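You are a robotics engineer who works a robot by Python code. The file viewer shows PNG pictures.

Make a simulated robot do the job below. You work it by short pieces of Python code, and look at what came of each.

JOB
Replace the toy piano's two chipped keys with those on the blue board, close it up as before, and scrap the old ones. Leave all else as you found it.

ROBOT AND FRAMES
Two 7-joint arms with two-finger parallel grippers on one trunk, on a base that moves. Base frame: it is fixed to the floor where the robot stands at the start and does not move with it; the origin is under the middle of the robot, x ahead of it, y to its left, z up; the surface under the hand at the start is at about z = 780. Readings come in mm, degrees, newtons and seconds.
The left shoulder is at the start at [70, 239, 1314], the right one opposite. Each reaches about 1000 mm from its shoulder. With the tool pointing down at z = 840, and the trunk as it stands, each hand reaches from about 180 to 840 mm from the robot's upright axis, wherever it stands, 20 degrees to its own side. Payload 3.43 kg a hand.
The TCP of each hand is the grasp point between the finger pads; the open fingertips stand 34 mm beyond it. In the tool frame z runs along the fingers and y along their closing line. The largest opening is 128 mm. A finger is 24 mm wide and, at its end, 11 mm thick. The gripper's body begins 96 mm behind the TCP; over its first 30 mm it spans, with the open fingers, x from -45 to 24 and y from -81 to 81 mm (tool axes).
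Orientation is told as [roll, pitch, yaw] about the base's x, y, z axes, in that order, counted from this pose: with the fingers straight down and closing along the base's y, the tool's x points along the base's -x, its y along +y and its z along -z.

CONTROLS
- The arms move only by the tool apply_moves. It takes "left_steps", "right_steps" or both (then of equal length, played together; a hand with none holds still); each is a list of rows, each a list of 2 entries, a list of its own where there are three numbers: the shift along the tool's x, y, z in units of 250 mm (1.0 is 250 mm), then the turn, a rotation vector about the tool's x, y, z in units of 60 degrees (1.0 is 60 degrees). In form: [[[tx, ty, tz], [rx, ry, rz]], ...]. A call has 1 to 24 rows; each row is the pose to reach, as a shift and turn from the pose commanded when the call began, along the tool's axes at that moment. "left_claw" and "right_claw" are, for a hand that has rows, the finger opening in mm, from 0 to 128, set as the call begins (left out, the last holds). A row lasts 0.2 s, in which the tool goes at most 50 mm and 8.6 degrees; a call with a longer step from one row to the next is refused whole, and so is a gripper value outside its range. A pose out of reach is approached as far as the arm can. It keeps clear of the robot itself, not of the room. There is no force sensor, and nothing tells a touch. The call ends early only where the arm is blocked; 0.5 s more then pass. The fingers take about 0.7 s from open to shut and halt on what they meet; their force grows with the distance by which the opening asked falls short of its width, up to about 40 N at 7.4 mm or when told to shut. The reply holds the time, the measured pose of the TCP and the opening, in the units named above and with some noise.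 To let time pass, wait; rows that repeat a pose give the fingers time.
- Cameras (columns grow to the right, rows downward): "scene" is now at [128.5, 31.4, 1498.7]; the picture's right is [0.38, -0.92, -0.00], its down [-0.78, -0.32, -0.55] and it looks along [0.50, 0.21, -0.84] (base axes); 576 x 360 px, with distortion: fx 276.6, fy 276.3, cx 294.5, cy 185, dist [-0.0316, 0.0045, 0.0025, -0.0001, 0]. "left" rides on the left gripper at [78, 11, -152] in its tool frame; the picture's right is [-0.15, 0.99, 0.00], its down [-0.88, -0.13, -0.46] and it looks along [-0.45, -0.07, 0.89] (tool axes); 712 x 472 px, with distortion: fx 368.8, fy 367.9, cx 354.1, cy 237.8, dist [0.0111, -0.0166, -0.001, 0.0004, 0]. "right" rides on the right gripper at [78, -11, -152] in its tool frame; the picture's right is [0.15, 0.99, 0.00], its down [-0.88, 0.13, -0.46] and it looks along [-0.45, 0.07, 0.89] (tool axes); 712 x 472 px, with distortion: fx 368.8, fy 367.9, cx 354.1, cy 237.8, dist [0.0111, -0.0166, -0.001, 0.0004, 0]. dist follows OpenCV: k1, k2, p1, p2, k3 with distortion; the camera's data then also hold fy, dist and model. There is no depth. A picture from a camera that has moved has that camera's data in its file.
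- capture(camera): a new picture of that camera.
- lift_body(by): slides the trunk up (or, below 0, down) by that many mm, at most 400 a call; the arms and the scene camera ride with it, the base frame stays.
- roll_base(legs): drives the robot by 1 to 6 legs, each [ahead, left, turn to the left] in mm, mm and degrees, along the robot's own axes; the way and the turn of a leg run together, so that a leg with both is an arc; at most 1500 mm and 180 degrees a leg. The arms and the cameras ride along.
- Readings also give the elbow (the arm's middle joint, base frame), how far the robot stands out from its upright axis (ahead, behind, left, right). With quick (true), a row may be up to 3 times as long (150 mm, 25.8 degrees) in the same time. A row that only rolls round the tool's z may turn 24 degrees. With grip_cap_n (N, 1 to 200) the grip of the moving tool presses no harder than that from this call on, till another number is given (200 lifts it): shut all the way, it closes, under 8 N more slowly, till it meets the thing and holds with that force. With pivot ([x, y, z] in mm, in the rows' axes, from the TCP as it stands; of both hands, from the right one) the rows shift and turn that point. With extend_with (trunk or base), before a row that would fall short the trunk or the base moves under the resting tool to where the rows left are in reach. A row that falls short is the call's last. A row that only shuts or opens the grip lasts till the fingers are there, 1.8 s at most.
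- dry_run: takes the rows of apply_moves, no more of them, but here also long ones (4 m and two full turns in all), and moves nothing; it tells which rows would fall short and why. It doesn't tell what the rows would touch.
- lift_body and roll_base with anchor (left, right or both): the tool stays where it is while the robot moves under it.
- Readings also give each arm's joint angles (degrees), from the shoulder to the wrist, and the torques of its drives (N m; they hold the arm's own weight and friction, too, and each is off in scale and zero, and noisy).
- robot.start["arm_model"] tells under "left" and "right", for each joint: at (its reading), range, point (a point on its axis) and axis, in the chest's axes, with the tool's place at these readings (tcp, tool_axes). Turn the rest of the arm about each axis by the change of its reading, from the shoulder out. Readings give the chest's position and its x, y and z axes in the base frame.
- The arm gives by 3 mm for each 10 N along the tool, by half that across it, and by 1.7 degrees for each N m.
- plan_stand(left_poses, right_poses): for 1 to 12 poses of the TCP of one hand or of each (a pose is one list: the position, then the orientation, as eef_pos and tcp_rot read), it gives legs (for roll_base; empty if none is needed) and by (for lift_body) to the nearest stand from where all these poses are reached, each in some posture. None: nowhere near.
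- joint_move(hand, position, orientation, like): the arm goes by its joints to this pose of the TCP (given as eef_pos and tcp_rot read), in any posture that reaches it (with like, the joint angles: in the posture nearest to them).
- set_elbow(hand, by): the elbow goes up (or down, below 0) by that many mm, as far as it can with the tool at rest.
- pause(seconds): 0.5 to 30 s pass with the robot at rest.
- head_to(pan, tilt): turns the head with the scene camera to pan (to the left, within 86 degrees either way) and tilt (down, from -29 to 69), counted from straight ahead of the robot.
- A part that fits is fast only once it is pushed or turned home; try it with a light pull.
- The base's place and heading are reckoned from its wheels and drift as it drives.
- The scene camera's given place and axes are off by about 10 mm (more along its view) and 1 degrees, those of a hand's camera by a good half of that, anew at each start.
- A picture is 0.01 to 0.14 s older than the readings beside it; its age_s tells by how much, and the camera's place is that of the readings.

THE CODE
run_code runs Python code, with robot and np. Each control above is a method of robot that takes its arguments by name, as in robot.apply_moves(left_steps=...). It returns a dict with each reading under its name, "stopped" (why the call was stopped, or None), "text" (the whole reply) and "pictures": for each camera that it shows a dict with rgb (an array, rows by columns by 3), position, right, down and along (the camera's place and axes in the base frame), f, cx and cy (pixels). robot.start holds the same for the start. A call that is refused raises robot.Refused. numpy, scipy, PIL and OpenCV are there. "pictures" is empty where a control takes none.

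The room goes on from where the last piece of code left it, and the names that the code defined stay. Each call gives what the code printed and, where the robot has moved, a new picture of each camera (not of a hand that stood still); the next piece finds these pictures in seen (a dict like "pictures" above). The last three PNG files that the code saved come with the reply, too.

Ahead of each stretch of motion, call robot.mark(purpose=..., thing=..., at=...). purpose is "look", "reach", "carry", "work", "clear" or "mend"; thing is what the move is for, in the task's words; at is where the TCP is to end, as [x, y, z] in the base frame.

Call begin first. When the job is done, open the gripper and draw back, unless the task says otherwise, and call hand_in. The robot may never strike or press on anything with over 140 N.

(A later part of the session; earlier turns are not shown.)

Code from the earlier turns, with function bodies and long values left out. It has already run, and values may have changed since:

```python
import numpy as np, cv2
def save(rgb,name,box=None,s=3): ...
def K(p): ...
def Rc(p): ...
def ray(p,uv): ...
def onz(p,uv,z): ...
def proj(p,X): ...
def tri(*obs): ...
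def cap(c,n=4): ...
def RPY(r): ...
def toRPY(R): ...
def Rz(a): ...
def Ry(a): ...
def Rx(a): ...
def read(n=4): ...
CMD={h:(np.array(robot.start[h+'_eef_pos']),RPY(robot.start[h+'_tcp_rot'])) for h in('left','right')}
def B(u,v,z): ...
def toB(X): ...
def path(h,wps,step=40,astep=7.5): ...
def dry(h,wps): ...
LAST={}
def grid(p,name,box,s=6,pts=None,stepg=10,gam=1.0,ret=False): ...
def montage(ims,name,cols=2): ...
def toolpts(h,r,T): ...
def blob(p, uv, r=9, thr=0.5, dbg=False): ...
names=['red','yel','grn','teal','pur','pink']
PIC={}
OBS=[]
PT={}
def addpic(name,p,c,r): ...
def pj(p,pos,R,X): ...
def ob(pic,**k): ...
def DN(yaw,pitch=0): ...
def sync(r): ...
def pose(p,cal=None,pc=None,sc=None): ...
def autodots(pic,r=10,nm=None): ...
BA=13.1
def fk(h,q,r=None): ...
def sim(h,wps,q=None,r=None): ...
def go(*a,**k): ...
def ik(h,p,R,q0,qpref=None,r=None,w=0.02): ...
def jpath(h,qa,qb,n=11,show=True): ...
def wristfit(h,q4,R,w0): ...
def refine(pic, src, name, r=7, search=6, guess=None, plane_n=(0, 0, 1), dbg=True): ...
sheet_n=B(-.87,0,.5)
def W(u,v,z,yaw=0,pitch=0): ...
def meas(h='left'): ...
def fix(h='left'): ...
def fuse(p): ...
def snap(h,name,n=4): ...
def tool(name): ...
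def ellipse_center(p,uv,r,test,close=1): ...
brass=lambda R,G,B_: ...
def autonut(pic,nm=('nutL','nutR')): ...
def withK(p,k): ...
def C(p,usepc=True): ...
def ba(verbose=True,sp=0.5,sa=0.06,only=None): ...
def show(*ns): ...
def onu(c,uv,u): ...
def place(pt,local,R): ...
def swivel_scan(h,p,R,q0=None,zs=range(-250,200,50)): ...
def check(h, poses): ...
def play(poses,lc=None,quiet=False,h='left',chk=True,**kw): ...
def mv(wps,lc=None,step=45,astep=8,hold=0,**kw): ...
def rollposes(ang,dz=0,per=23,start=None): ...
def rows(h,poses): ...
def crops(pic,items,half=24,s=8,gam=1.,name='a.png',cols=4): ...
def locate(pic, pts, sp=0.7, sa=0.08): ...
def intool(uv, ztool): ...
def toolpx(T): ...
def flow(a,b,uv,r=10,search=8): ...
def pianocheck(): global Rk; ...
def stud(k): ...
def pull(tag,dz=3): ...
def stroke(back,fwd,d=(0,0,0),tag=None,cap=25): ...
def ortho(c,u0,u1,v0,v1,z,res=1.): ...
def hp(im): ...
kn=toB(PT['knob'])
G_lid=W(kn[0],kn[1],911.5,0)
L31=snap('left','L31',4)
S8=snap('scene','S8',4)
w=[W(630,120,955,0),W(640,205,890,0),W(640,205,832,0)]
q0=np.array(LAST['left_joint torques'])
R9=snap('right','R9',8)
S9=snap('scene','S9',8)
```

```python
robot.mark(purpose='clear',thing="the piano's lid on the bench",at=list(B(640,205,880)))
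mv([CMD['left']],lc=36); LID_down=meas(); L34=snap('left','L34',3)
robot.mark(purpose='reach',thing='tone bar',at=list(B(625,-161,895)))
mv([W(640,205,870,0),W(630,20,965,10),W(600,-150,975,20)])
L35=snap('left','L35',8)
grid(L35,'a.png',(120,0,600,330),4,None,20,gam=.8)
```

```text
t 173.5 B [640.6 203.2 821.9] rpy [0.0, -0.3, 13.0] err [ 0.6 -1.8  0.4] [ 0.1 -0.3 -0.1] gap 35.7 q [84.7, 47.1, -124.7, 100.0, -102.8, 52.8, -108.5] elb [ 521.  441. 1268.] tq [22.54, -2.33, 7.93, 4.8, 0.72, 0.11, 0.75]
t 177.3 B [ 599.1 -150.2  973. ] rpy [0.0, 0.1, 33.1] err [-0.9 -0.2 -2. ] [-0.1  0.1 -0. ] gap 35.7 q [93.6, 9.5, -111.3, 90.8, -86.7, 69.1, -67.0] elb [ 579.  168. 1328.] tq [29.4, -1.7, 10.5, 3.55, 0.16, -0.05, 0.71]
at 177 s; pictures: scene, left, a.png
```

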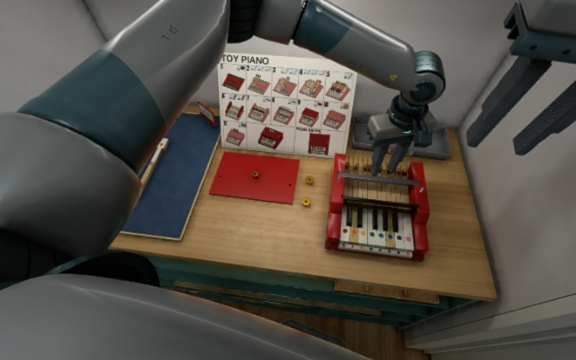

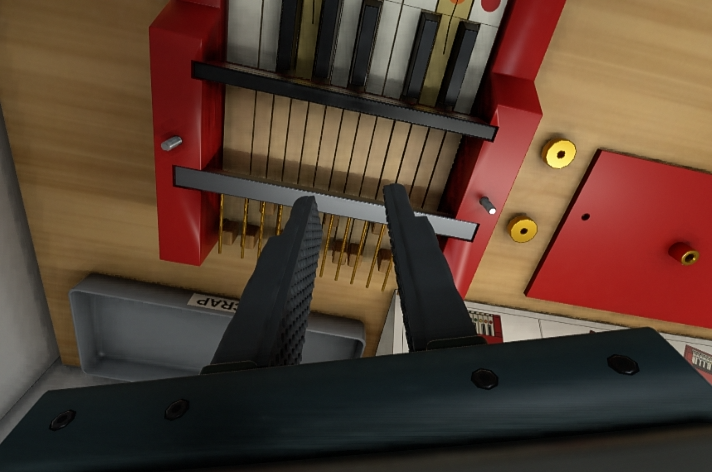

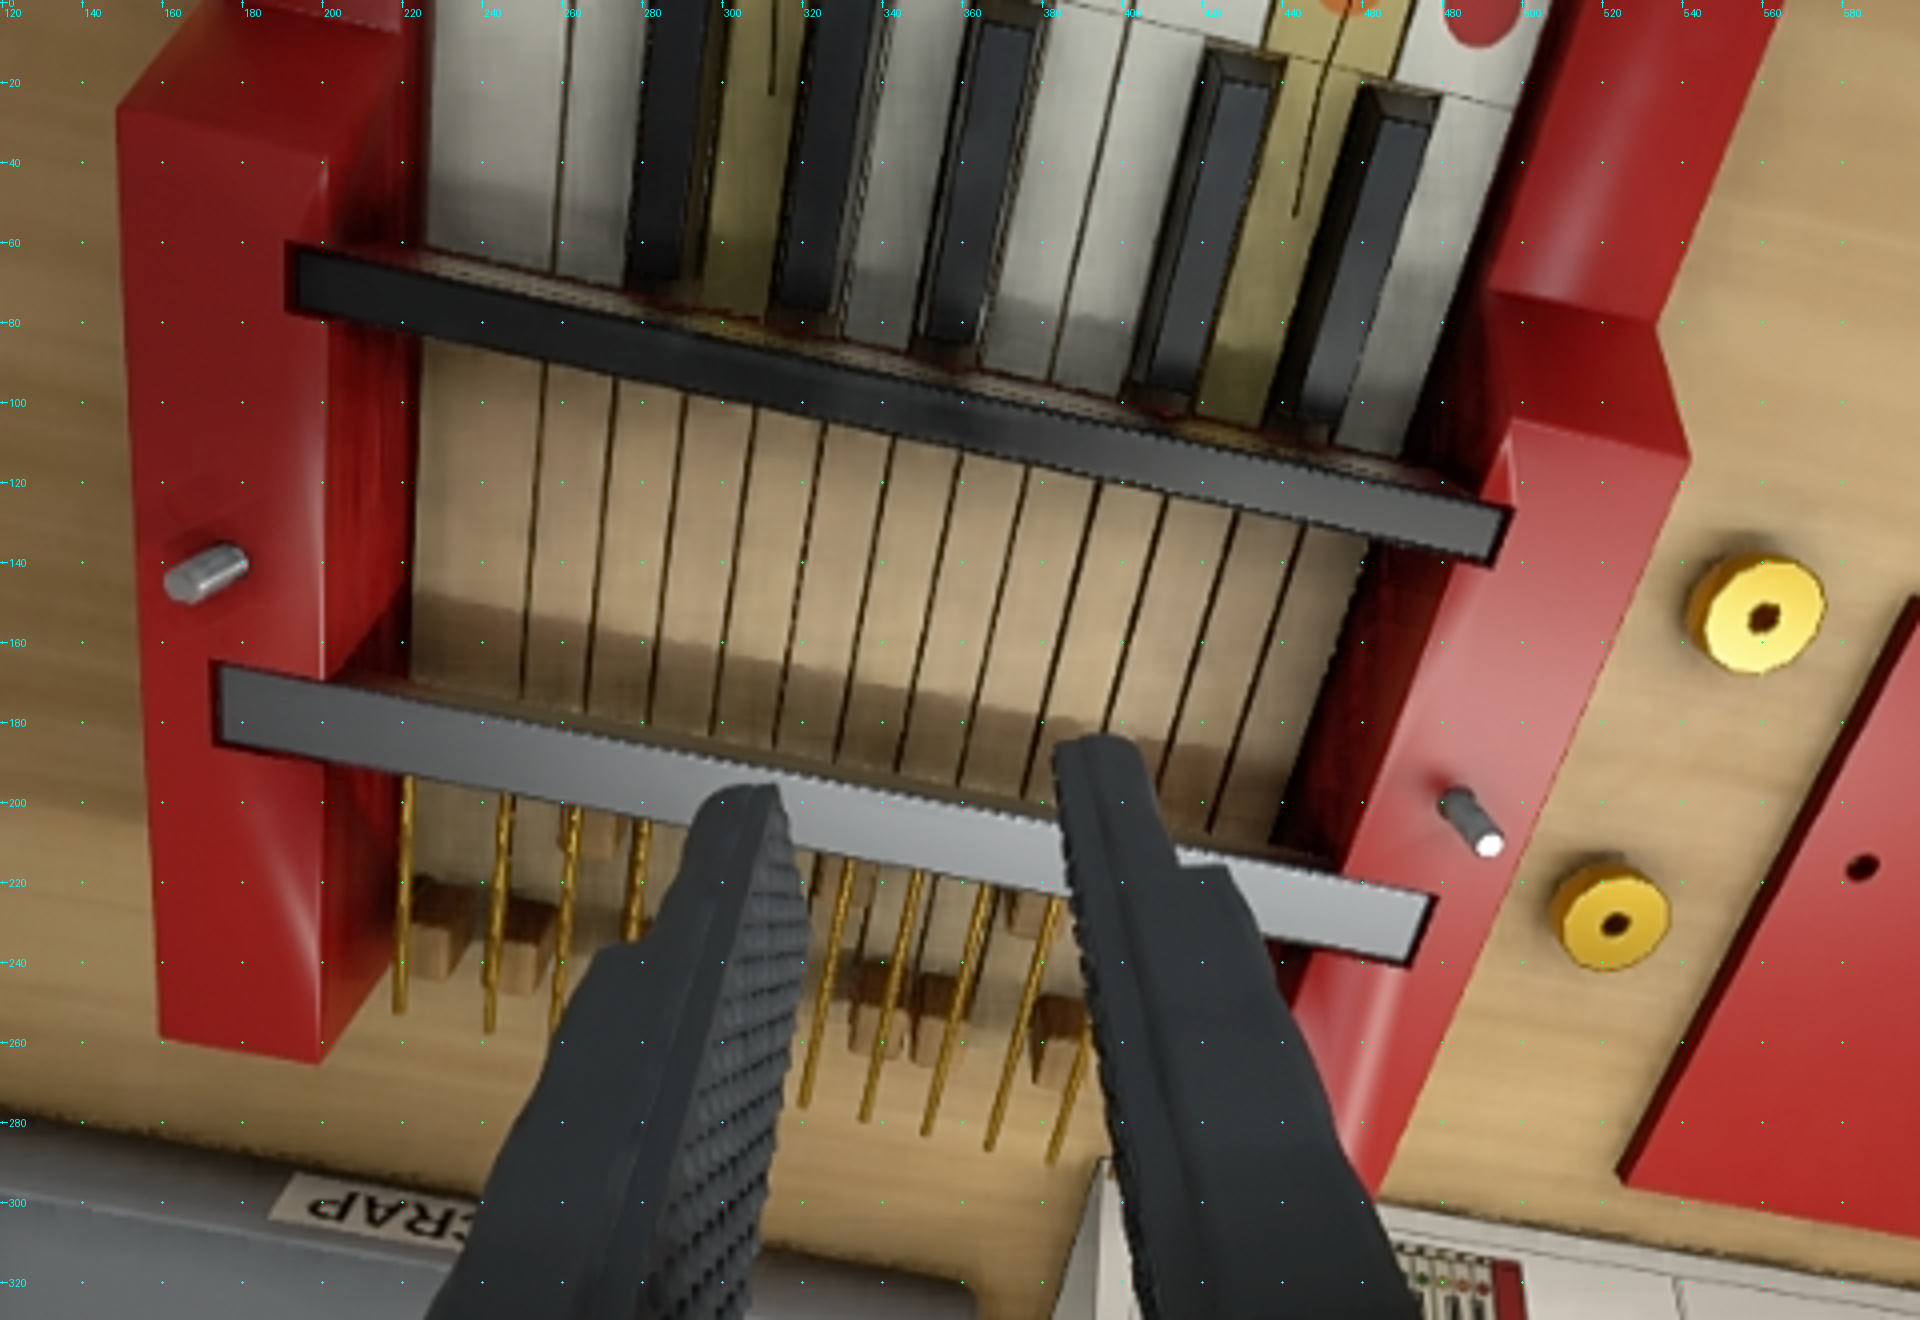

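```python
c=C(L35)
for n,uv in dict(barRF=(174.3,165.5),barRB=(174.8,184.7),barLF=(477.3,223.7),barLB=(471,240),railRF=(193.5,61.3),railRB=(193.5,77),railLF=(496,127),railLB=(491,139.5)).items(): print(n,toB(onz(c,uv,868)).round(1))
fix(); mv([W(628,-161,935,90)],lc=30)
L36=snap('left','L36',8)
grid(L36,'a.png',(120,0,600,380),4,None,20,gam=.8)
```

```text
barRF [ 621.4 -275.2  868. ]
barRB [ 636.1 -275.3  868. ]
barLF [622.4 -47.2 868. ]
barLB [636.9 -47.1 868. ]
railRF [ 550.  -261.5  868. ]
railRB [ 559.3 -261.6  868. ]
railLF [550.8 -60.3 868. ]
railLB [559.4 -60.5 868. ]
t 179.8 B [ 628.8 -160.7  936.1] rpy [-0.3, 0.0, 103.1] err [0.8 0.3 1.1] [ 0.1 -0.3  0. ] gap 29.8 q [91.0, 6.5, -114.4, 82.0, -85.9, 66.1, -2.3] elb [ 577.  148. 1309.] tq [29.97, -2.12, 10.97, 3.19, 0.26, 0.02, 0.71]
at 180 s; pictures: scene, left, a.png
```

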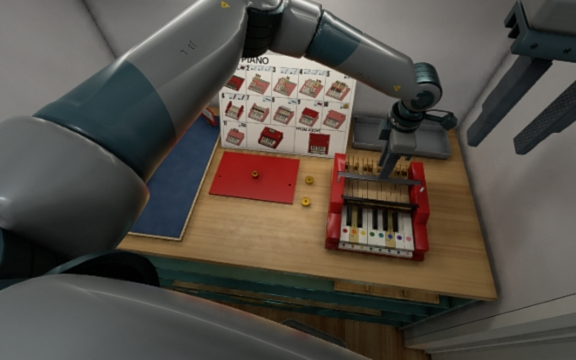

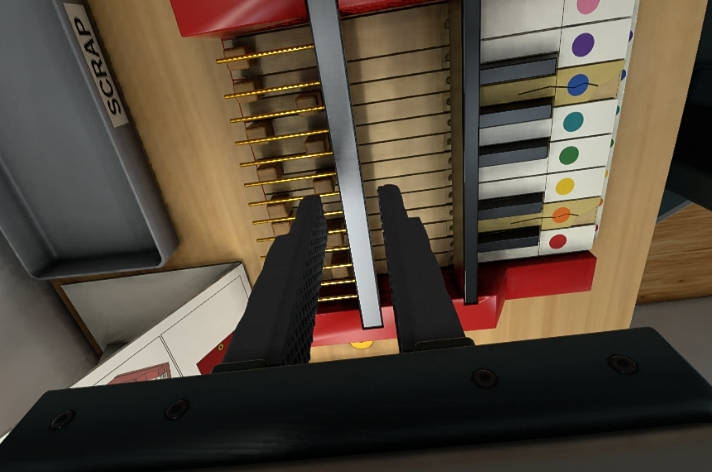

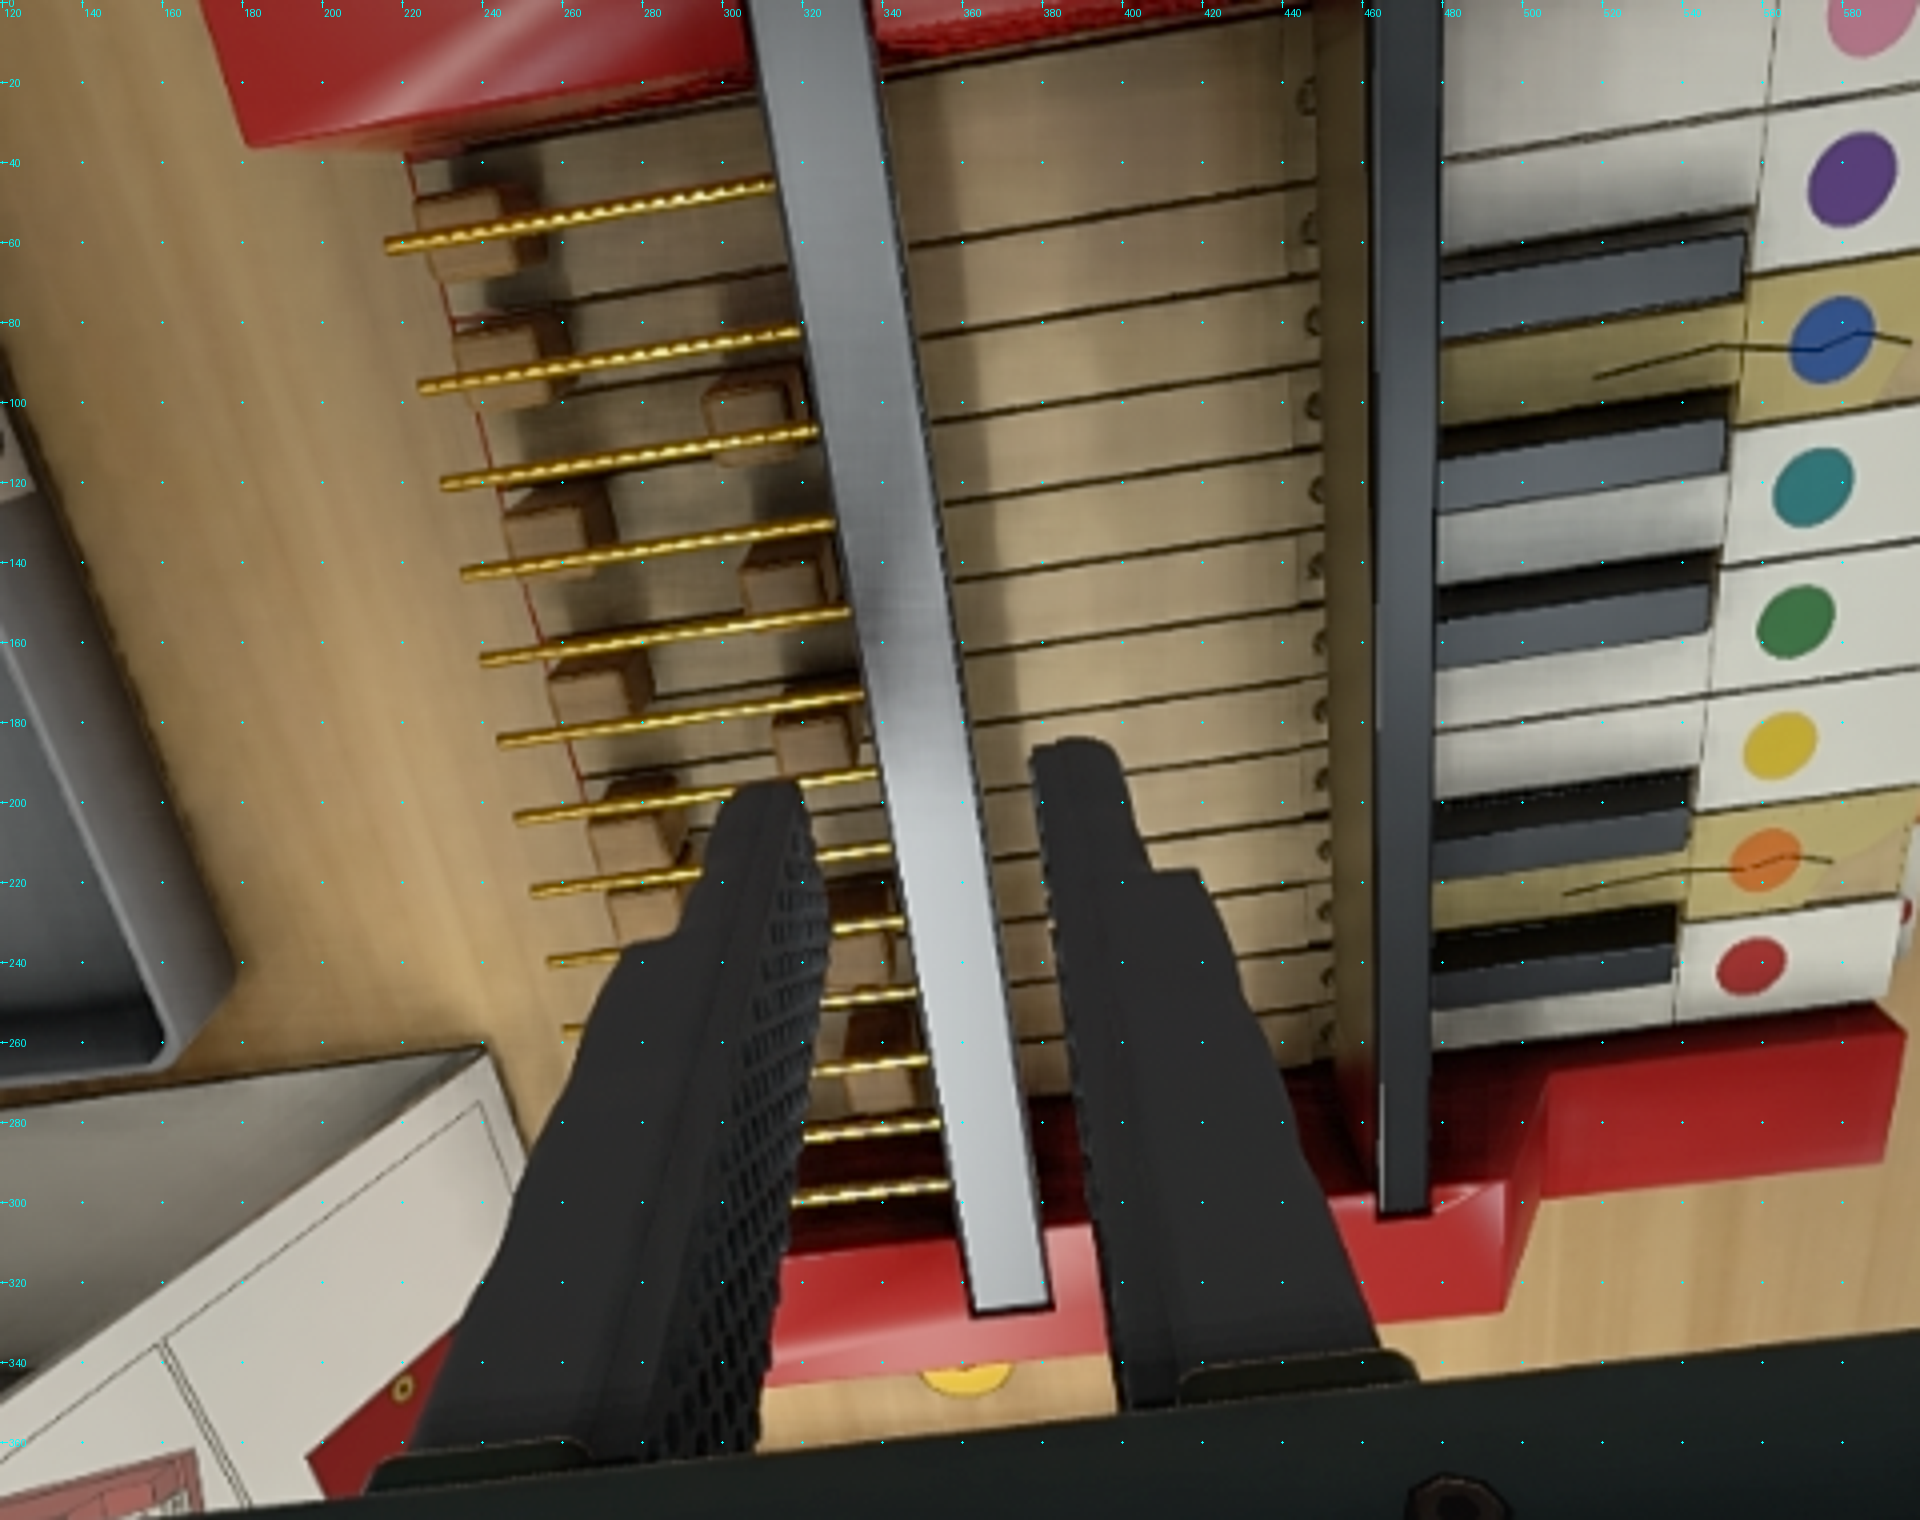

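```python
old=list(names); names=[n+'2' for n in old]
for n in old: PT[n+'2']=PT[n].copy()
OBS[:]=[o for o in OBS if not(o[0] in('L27','L28') )]
autodots('L36',14,['pur2','teal2','grn2','yel2','red2']); autodots('R9',6); autodots('S9',4)
ob('L35',rod1=(219.3,252.8),rod2=(241.8,257.5),barLF=(477.3,223.7),barLB=(471,240),railLF=(496,127),railLB=(491,139.5),ckRBi=(198.7,265.3),ckLFo=(542,114.5),ckLFi=(497.3,103.7),studL=(491.7,210.3),studR=(164.5,145.7),ckRFo=(148.7,26),tnutA=(560.3,153.8),tnutB=(523.2,230.2),hPinkFL=(236,231),hPinkBL=(231.3,243.8))
ob('L36',rod1=(215.5,60.7),rod2=(223.8,96),barLF=(381,324.5),barLB=(363,326.5),railLF=(476.7,301.5),railLB=(464.5,302.5),ckRBi=(181.3,36.3),ckLFo=(495.3,326.7),ckLFi=(495.5,294.7),hPinkFL=(248.5,67),hPinkBL=(230,69.7))
ob('R9',studL=(441.6,211.2),ckLFo=(457,169),ckRBi=(315,248.3))
ob('L28',studL=(543.7,140.6),studR=(164,196),tnutA=(608,49),tnutB=(591.5,155),s2=[o[2] for o in [(0,0,proj(C('L28'),PT['s2']))]][0])
OBS[:]=[o for o in OBS if not(o[0]=='L28' and o[1]=='s2')]
refine('L28','L15','s2',r=5,plane_n=sheet_n);refine('L28','L15','s3',r=5,plane_n=sheet_n)
ob('L36',s1=(239.7,274.7),s2=(220.3,346.3))
sd=ba(only=['L28','L35','L36','R9','S9'])
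show('rod1','rod2','barLF','barLB','railLF','railLB','ckRBi','ckLFo','ckLFi','studL','studR','tnutA','tnutB','hPinkFL','hPinkBL','red2','pink2','red','pink')
```

```text
pur2 [2.4 3.4]; teal2 [1.9 3. ]; grn2 [1.5 2.7]; yel2 [1.4 2.4]; red2 [1.  1.9]; 
red2 [-0.1  0.7]; yel2 [-0.2  0.8]; grn2 [-0.2  0.8]; teal2 [-0.1  0.8]; pur2 [-0.2  0.8]; pink2 [-0.3  0.9]; 
red2 [-0.1 -0.1]; yel2 [-0. -0.]; grn2 [-0.1 -0. ]; teal2 [-0.1 -0. ]; pur2 [-0.   0.1]; pink2 [-0.1  0.2]; 
L28 s2 [-0.75 -0.75] 0.98; L28 s3 [-0.75 -0.75] 0.97; left [ 0.6   0.3  -0.1   2.97 -2.47  0.49] +- [0.09 0.06 0.04 0.29 0.33 0.63] [-0.4  -0.13 -0.87  0.05] +- [0.2  0.53 0.68 0.14]
right [-0.73  0.13  0.17  3.79  2.29  8.93] +- [0.14 0.12 0.06 0.26 0.32 0.72] [-0.41  0.06  0.18 -0.38] +- [0.23 0.84 1.01 0.24]
scene [-0.39 -0.4  -1.4   3.34  0.09 -4.19] +- [0.31 0.24 0.11 2.98 3.68 4.77] [-0.05  0.4  -0.3  -0.29] +- [0.55 1.58 1.39 0.44]
tip [11.71 33.29] chi2 233.9 446 {0: [1.54, -0.35, -0.01], 1: [1.23, 0.48, -0.08], 2: [0.0, 0.0, 0.0]}
L28 rms 0.1 pc [-0.02 -0.   -0.01 -0.38  0.28  0.09] []
L35 rms 0.25 pc [-0.01 -0.   -0.02  0.01  0.17  0.29] []
L36 rms 0.18 pc [ 0.    0.06  0.01  0.73 -0.4   0.15] []
R9 rms 0.14 pc [-0.05 -0.03 -0.01 -0.13  0.3  -0.07] []
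S9 rms 0.08 pc [-0.02  0.03 -0.02  0.16  0.13  0.05] []
rod1 [ 692.8 -243.6  861.4] [0.8 0.4 1.7]
rod2 [ 694.2 -225.2  860.7] [0.8 0.4 1.6]
barLF [623.8 -45.4 864.8] [0.4 0.8 1.2]
barLB [638.  -45.7 865.4] [0.4 0.8 1.2]
railLF [551.  -59.5 867.1] [0.4 0.6 1.1]
railLB [559.7 -59.6 866.6] [0.4 0.6 1.1]
ckRBi [ 704.1 -257.4  868.6] [1.  0.4 1.7]
ckLFo [536.9 -32.6 866.9] [0.4 0.6 1. ]
ckLFi [536.9 -63.7 866.2] [0.4 0.6 1.2]
studL [604.3 -47.7 883.7] [0.7 1.4 2.7]
studR [ 600.5 -270.9  891.1] [2.  1.9 4.3]
tnutA [572.7  43.7 780.3] [ 0.4  7.7 12.5]
tnutB [661.2  51.7 765. ] [ 7.2 20.9 31.1]
hPinkFL [ 682.1 -237.4  838.2] [0.8 0.4 1.8]
hPinkBL [ 690.6 -237.9  847.8] [0.8 0.4 1.7]
red2 [476.8 -78.4 827.6] [0.5 0.5 1.1]
pink2 [ 476.9 -243.5  826. ] [1.3 0.7 3.7]
red [476.2 -79.  826.8] [0.3 0.3 0.6]
pink [ 475.8 -244.   826.5] [0.3 0.3 0.6]
at 180 s; pictures: none, as the robot has not moved
```

```python
montage([grid(L35,None,(205,225,405,305),9,None,10,gam=.8,ret=1),grid(L36,None,(200,40,300,270),4,None,10,gam=.8,ret=1)],'a.png',1)
montage([grid(L36,None,b,12,None,5,gam=.8,ret=1) for b in((205,50,245,130),(225,130,265,210),(240,195,280,275))],'b.png',3)
```

```text
at 180 s; pictures: a.png, b.png
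```

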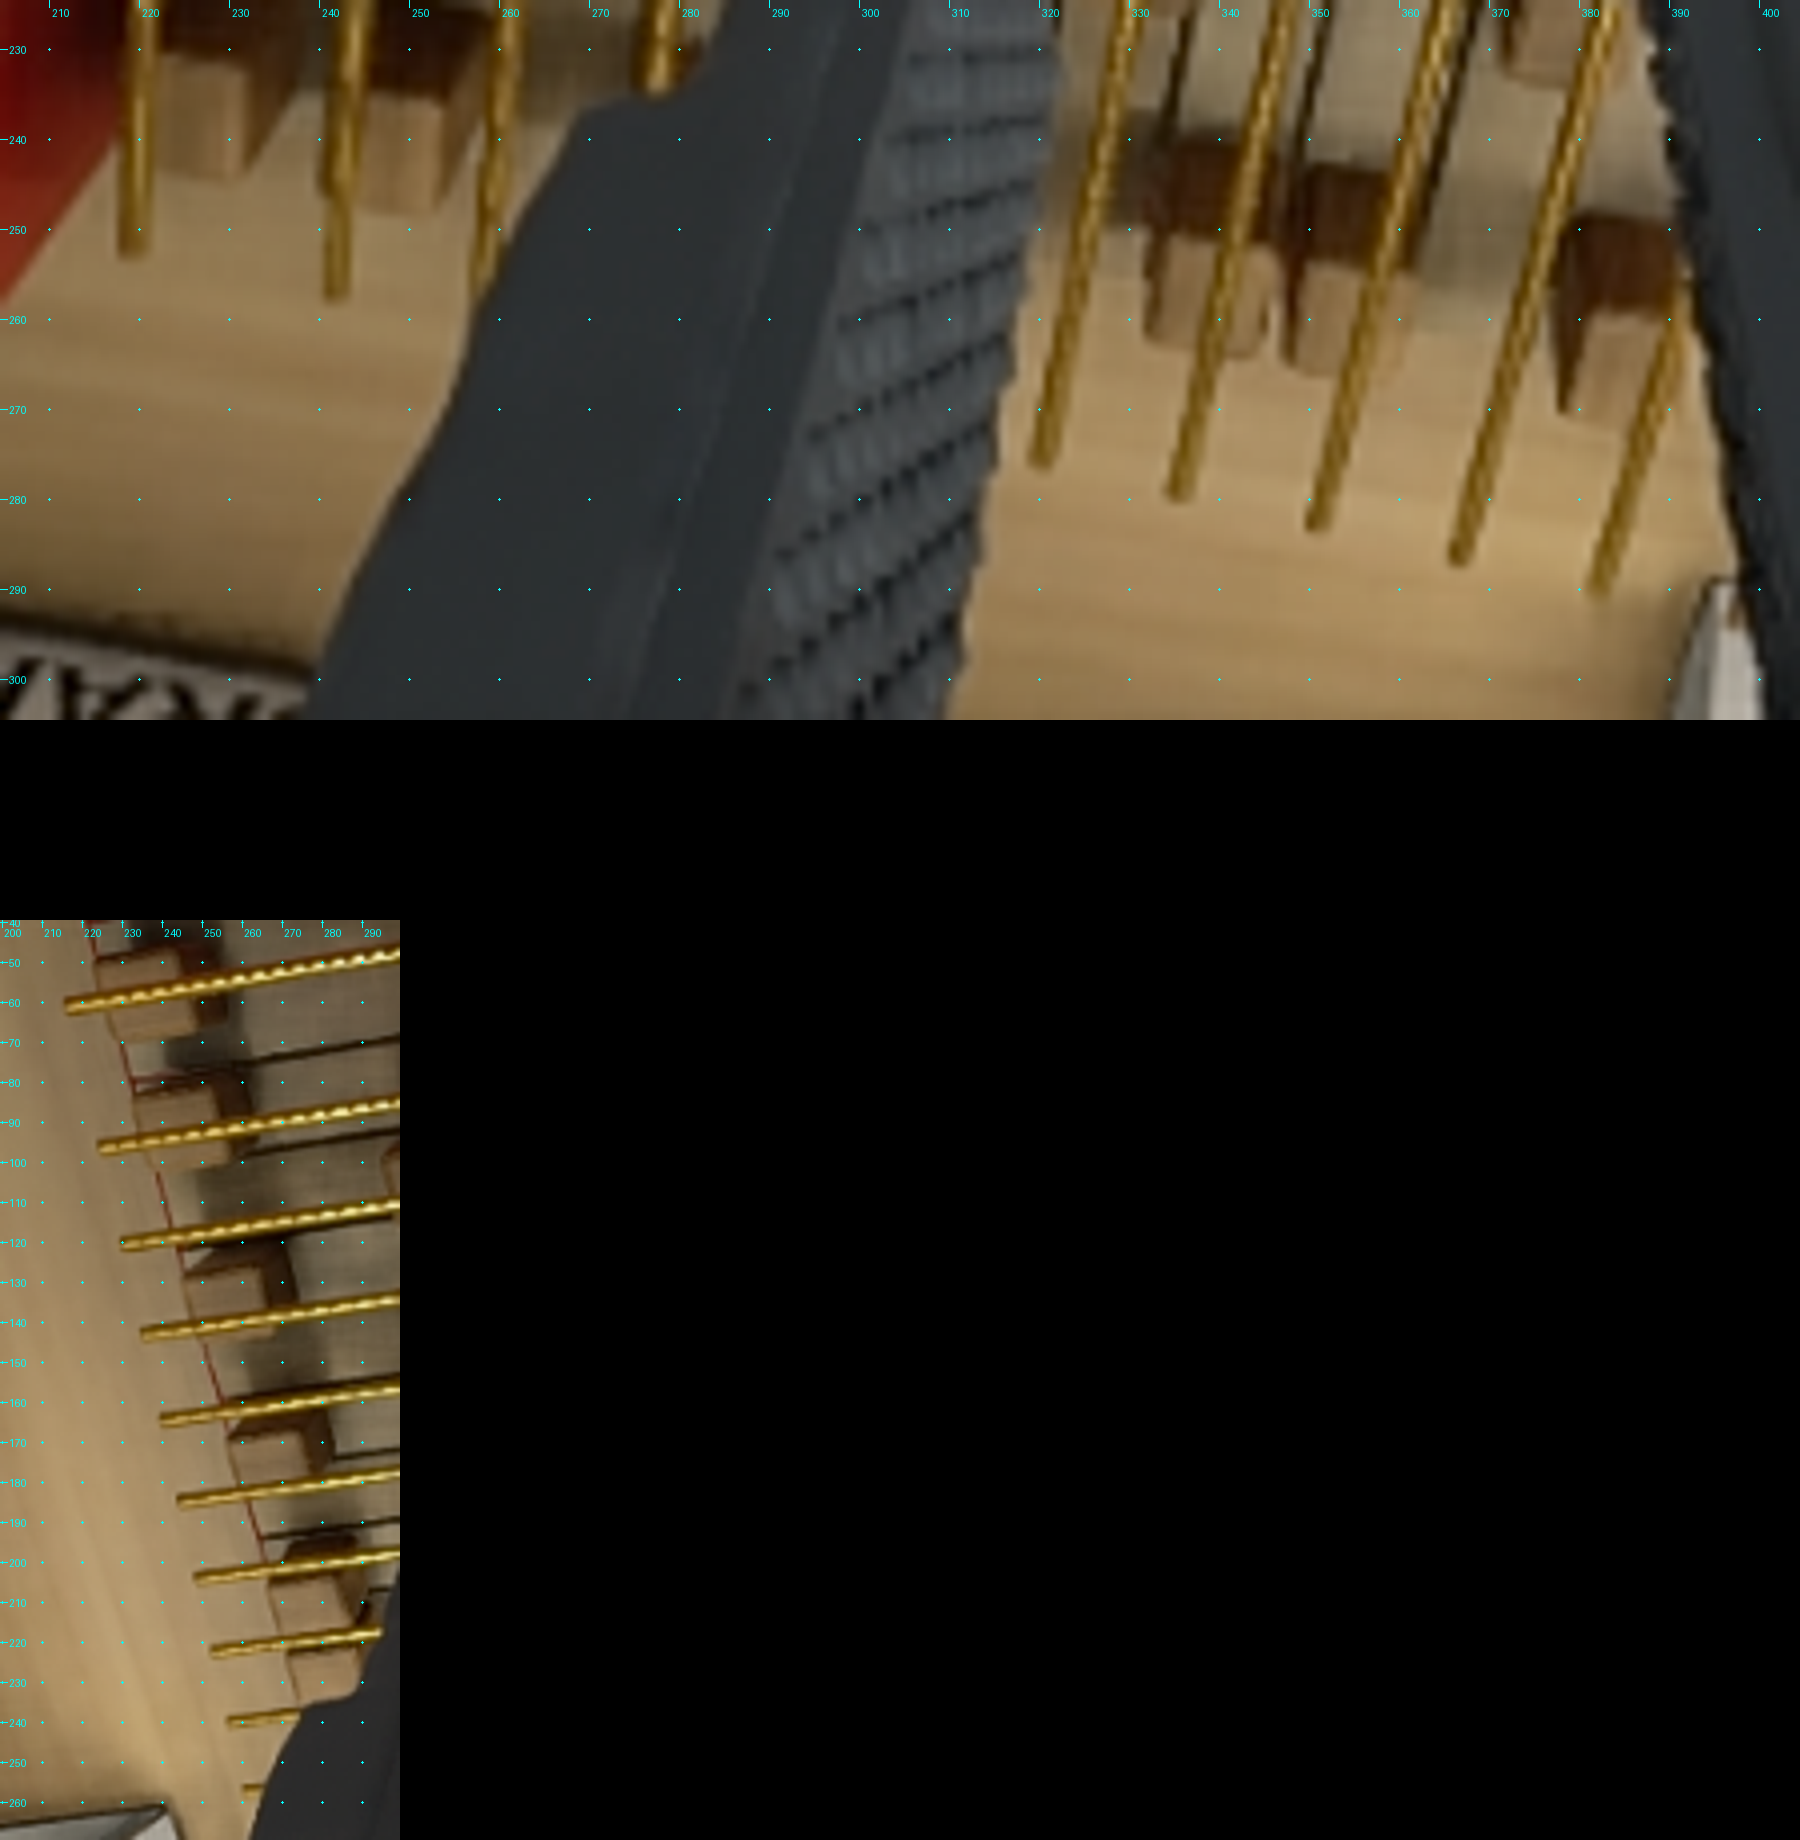

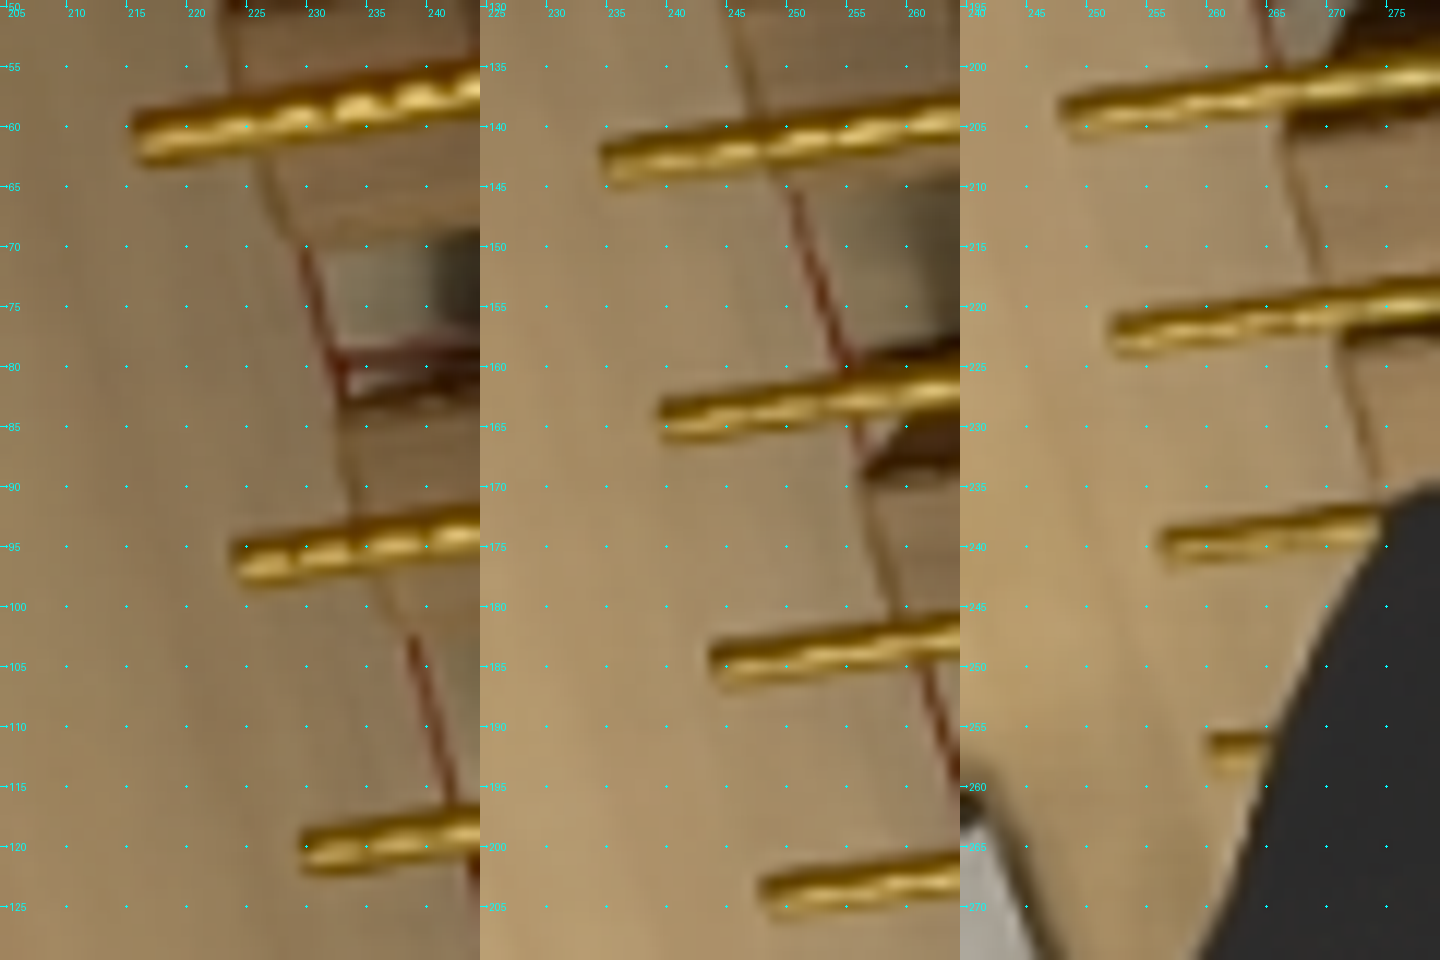

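```python
ob('L35',rod7=(320.2,275.7),rod8=(335.5,279.4),rod9=(351,282.8),rod10=(366.7,286.7),rod1=(219.3,252.3),rod2=(241.8,257.2))
ob('L36',rod7=(248.3,204.2),rod8=(252.4,222.4),rod9=(256.6,240.2),rod10=(260.6,257.3),rod1=(216,60.9),rod2=(224.3,96.4))
for n in old:
    OBS[:]=[(o[0],n,o[2]) if o[1]==n+'2' else o for o in OBS]
names=old
sd=ba(False,only=['L35','L36'])
show('rod1','rod2','rod7','rod8','rod9','rod10','barLF','barLB','railLF','railLB','ckRBi','ckLFo','ckLFi','studL')
print(toB(tool('L36')[0]),toRPY(tool('L36')[1]))
for z in(866.5,):
  for n,uv in dict(barRF=(174.3,165.5),barRB=(174.8,184.7),barLF=(477.3,223.7),barLB=(471,240)).items(): print(n,toB(onz(C('L35'),uv,z)).round(1))
  for uv in[(307.3,5),(336.5,5),(362,322),(380.5,322)]: print(toB(onz(C('L36'),uv,z)).round(1))
```

```text
L35 rms 0.24 pc [ 0.    0.01 -0.04 -0.08 -0.09  0.28] []
L36 rms 0.18 pc [ 0.01  0.07 -0.02  0.89 -0.95  0.08] []
rod1 [ 692.7 -244.1  860.8] [0.8 0.3 1.5]
rod2 [ 694.  -225.6  860.5] [0.7 0.3 1.5]
rod7 [ 699.1 -158.3  860.9] [0.6 0.5 1.3]
rod8 [ 700.2 -144.8  860.8] [0.6 0.6 1.3]
rod9 [ 701.1 -131.   860.8] [0.6 0.6 1.3]
rod10 [ 702.2 -116.9  860.8] [0.6 0.7 1.2]
barLF [623.8 -45.4 864.1] [0.3 0.7 1.1]
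barLB [638.1 -45.7 864.7] [0.3 0.7 1.1]
railLF [550.8 -59.7 866.5] [0.3 0.6 1. ]
railLB [559.5 -59.7 866. ] [0.3 0.6 1. ]
ckRBi [ 704.4 -258.1  867.8] [0.9 0.3 1.6]
ckLFo [536.6 -32.8 866.4] [0.3 0.5 0.9]
ckLFi [536.7 -63.9 865.6] [0.4 0.5 1. ]
studL [604.2 -47.8 883.2] [0.7 1.3 2.5]
[ 628.43620651 -161.90921293  935.96745388] [-3.17493465e-01 -3.69916882e-04  1.03245697e+02]
barRF [ 622.1 -276.2  866.5]
barRB [ 636.9 -276.3  866.5]
barLF [622.9 -46.5 866.5]
barLB [637.5 -46.3 866.5]
[ 636.5 -261.8  866.5]
[ 621.9 -259.6  866.5]
[637.8 -52.1 866.5]
[623.7 -50.1 866.5]
at 180 s; pictures: none, as the robot has not moved
```

```python
def relocate(name,src,pts,r=7,search=7,verbose=False):
    # match known map points from picture src into the new picture, then solve its pose
    d={}
    for n in pts:
        uv=proj(C(name),PT[n])
        if not(r+2<uv[0]<709-r and r+2<uv[1]<335): continue
        if n in names: b=blob(PIC[name],uv,15); d[n]=blob(PIC[name],b,15); ob(name,**{n:d[n]})
        else:
            refine(name,src,n,r=r,search=search,dbg=verbose); o=[o[2] for o in OBS if o[0]==name and o[1]==n]
            if o: d[n]=o[0]
    t,R=locate(name,d); print(list(d),'tool',toB(t).round(1),(toRPY(R)-[0,0,BA]).round(2)); return t,R
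CMD['left']=tool('L36'); q0=np.array(LAST['left_joint torques'])
mv([W(629.8,-161,908,89.7),W(629.8,-161,896.2,89.7)],lc=25,step=14); print(np.array(LAST['left_joint torques'])-q0)
L37=snap('left','L37',6)
relocate('L37','L36',['pur','teal','grn','yel','red','rod1','rod2','rod7','ckRBi','railLF','ckLFo'])
grid(L37,'a.png',(270,140,430,280),9,None,10,gam=.7)
```

```text
t 181.2 B [ 628.  -160.5  896.4] rpy [-0.1, -0.3, 102.7] err [-1.8  0.5  0.2] [ 0.3 -0.  -0.1] gap 24.5 q [87.4, 5.7, -115.5, 79.0, -87.8, 64.2, -3.9] elb [ 572.  139. 1279.] tq [28.48, -2.78, 9.54, 2.81, 0.37, 0.06, 0.73]
[-1.49 -0.66 -1.43 -0.38  0.11  0.04  0.02]
L37 pc [-0.01  0.09 -0.03  1.27 -0.11  1.66] res [ 0.2 -0.   0.1  0.   0.  -0.  -0.1 -0.1 -0.1 -0.2 -0.7 -0.1 -0.6  0.3
 -0.1  0.6  1.1 -0.3]
['pur', 'teal', 'grn', 'yel', 'red', 'rod1', 'rod2', 'rod7', 'ckRBi'] tool [ 629.7 -161.2  898.3] [-0.16 -0.18 89.66]
at 181 s; pictures: scene, left, a.png
```

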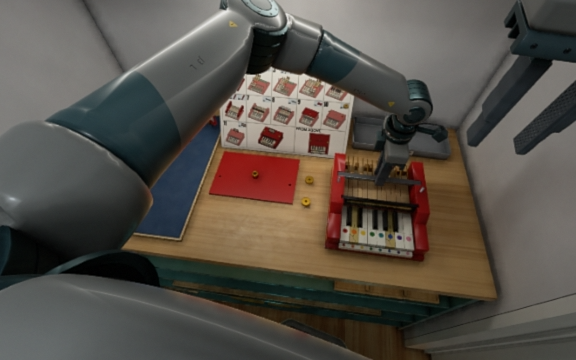

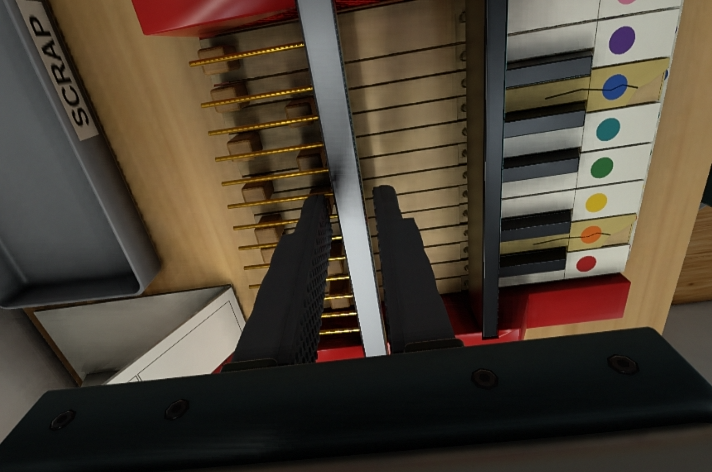

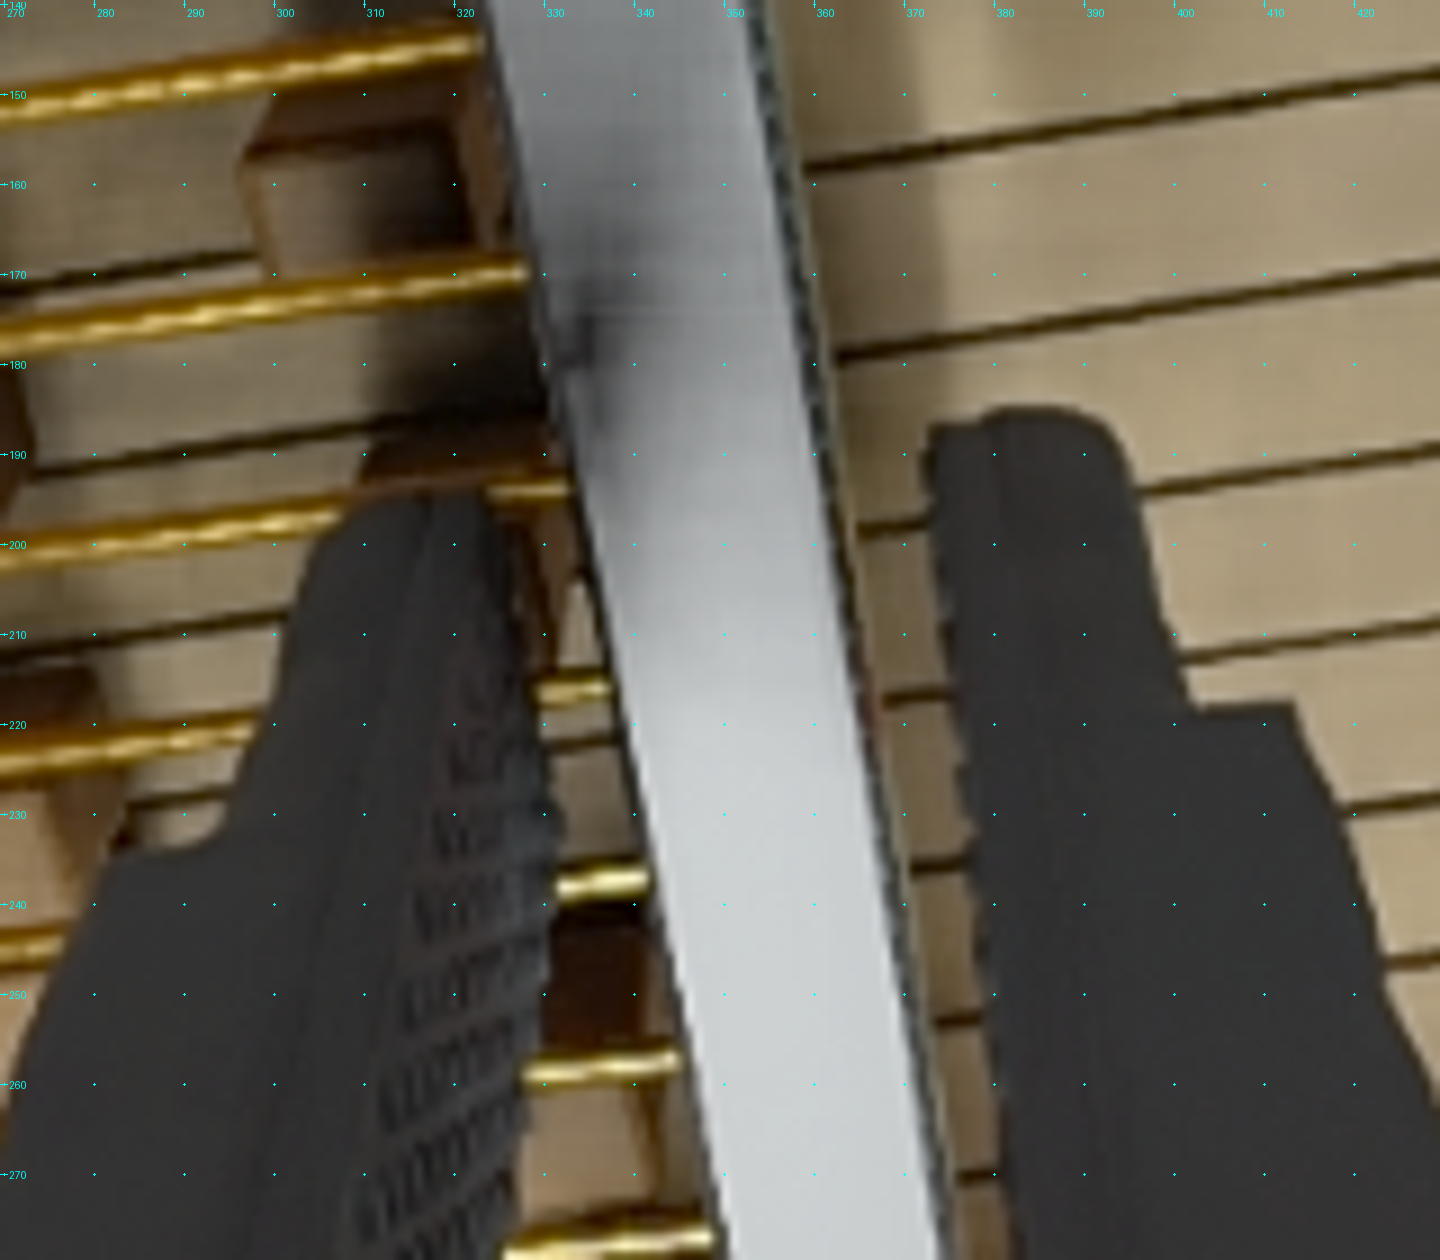

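```python
q0=np.array(LAST['left_joint torques']); p,R=CMD['left']; mv([(p-[0,0,3],R)],hold=1); print(np.array(LAST['left_joint torques'])-q0)
L38=snap('left','L38',6)
relocate('L38','L37',['pur','teal','grn','yel','red','rod1','rod2','rod7','ckRBi'])
grid(L38,'a.png',(290,170,400,260),9,None,10,gam=.7)
```

```text
t 181.8 B [ 628.  -160.4  896.2] rpy [-0.2, 0.0, 102.8] err [-1.8  0.6  3. ] [ 0.  -0.2 -0. ] gap 24.5 q [87.4, 5.7, -115.6, 78.9, -88.0, 64.1, -3.9] elb [ 573.  143. 1281.] tq [25.41, -3.75, 7.73, 3.41, 0.26, -0.14, 0.62]
[-3.07 -0.97 -1.81  0.6  -0.11 -0.2  -0.11]
L38 pc [-0.06  0.11  0.01  1.17 -0.5   1.88] res [ 0.1  0.   0.  -0.   0.  -0.1  0.  -0.2 -0.  -0.3 -0.7 -0.2 -0.8  0.3
 -0.6  1.2  1.7 -0.6]
['pur', 'teal', 'grn', 'yel', 'red', 'rod1', 'rod2', 'rod7', 'ckRBi'] tool [ 629.8 -161.1  898.4] [-3.200e-01 -3.000e-02  8.968e+01]
at 182 s; pictures: scene, a.png
```

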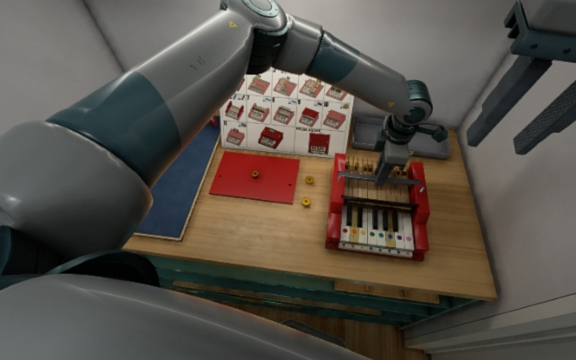

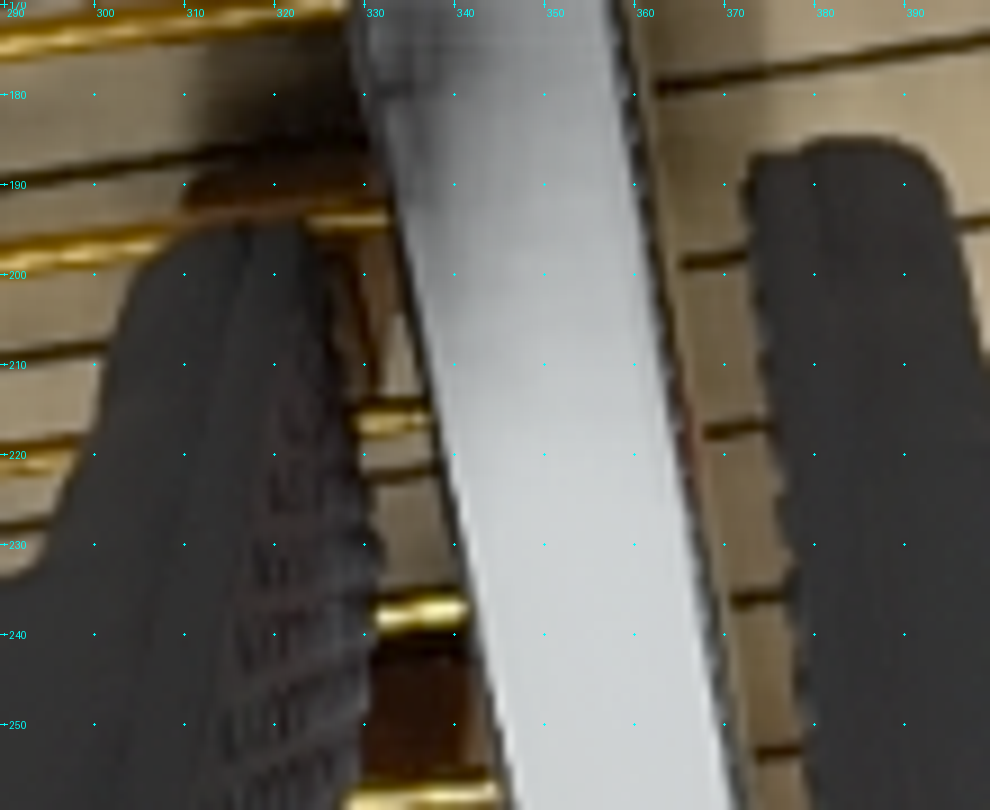

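```python
p,R=CMD['left']; G_bar=(p+[0,0,2.2],R)
mv([G_bar],lc=0,grip_cap_n=40)
L39=snap('left','L39',6); BAR_meas=meas()
robot.mark(purpose='carry',thing='tone bar to the bench',at=list(B(440,200,825)))
mv([(G_bar[0]+[0,0,9],R)],step=3.1)
L40=snap('left','L40',6)
for uv in[(192,63),(204,105),(225,184),(318,10),(375,340),(622,40),(147,33)]: print(uv,flow('L39','L40',uv,r=7,search=12))
montage([grid(PIC[k],None,(170,0,450,360),3,None,20,gam=.7,ret=1) for k in('L39','L40')],'a.png')
```

```text
t 182.3 B [ 628.3 -160.6  896.4] rpy [0.2, 0.0, 102.7] err [-1.5  0.4  1. ] [-0.   0.2 -0.1] gap 15.6 q [87.3, 5.7, -115.3, 78.7, -87.5, 64.3, -4.3] elb [ 574.  142. 1280.] tq [27.61, -2.19, 8.45, 2.89, 0.31, -0.1, 0.77]
t 183.4 B [ 630.9 -161.1  903.3] rpy [0.1, -0.1, 102.7] err [ 1.1 -0.1 -1.1] [ 0.1  0.1 -0.1] gap 15.5 q [87.9, 6.1, -115.2, 79.5, -87.5, 64.6, -4.0] elb [ 574.  143. 1282.] tq [32.93, -1.65, 11.26, 3.22, 0.2, 0.19, 0.68]
(192, 63) (array([ 0.   , -0.125]), 0.97)
(204, 105) (array([-0.125,  0.   ]), 0.98)
(225, 184) (array([0., 0.]), 0.99)
(318, 10) (array([0., 5.]), 0.96)
(375, 340) (array([-0.125, -0.125]), 1.0)
(622, 40) (array([-3. , -4.5]), 0.84)
(147, 33) (array([ 6.875, -3.375]), 0.99)
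at 183 s; pictures: scene, left, a.png
```

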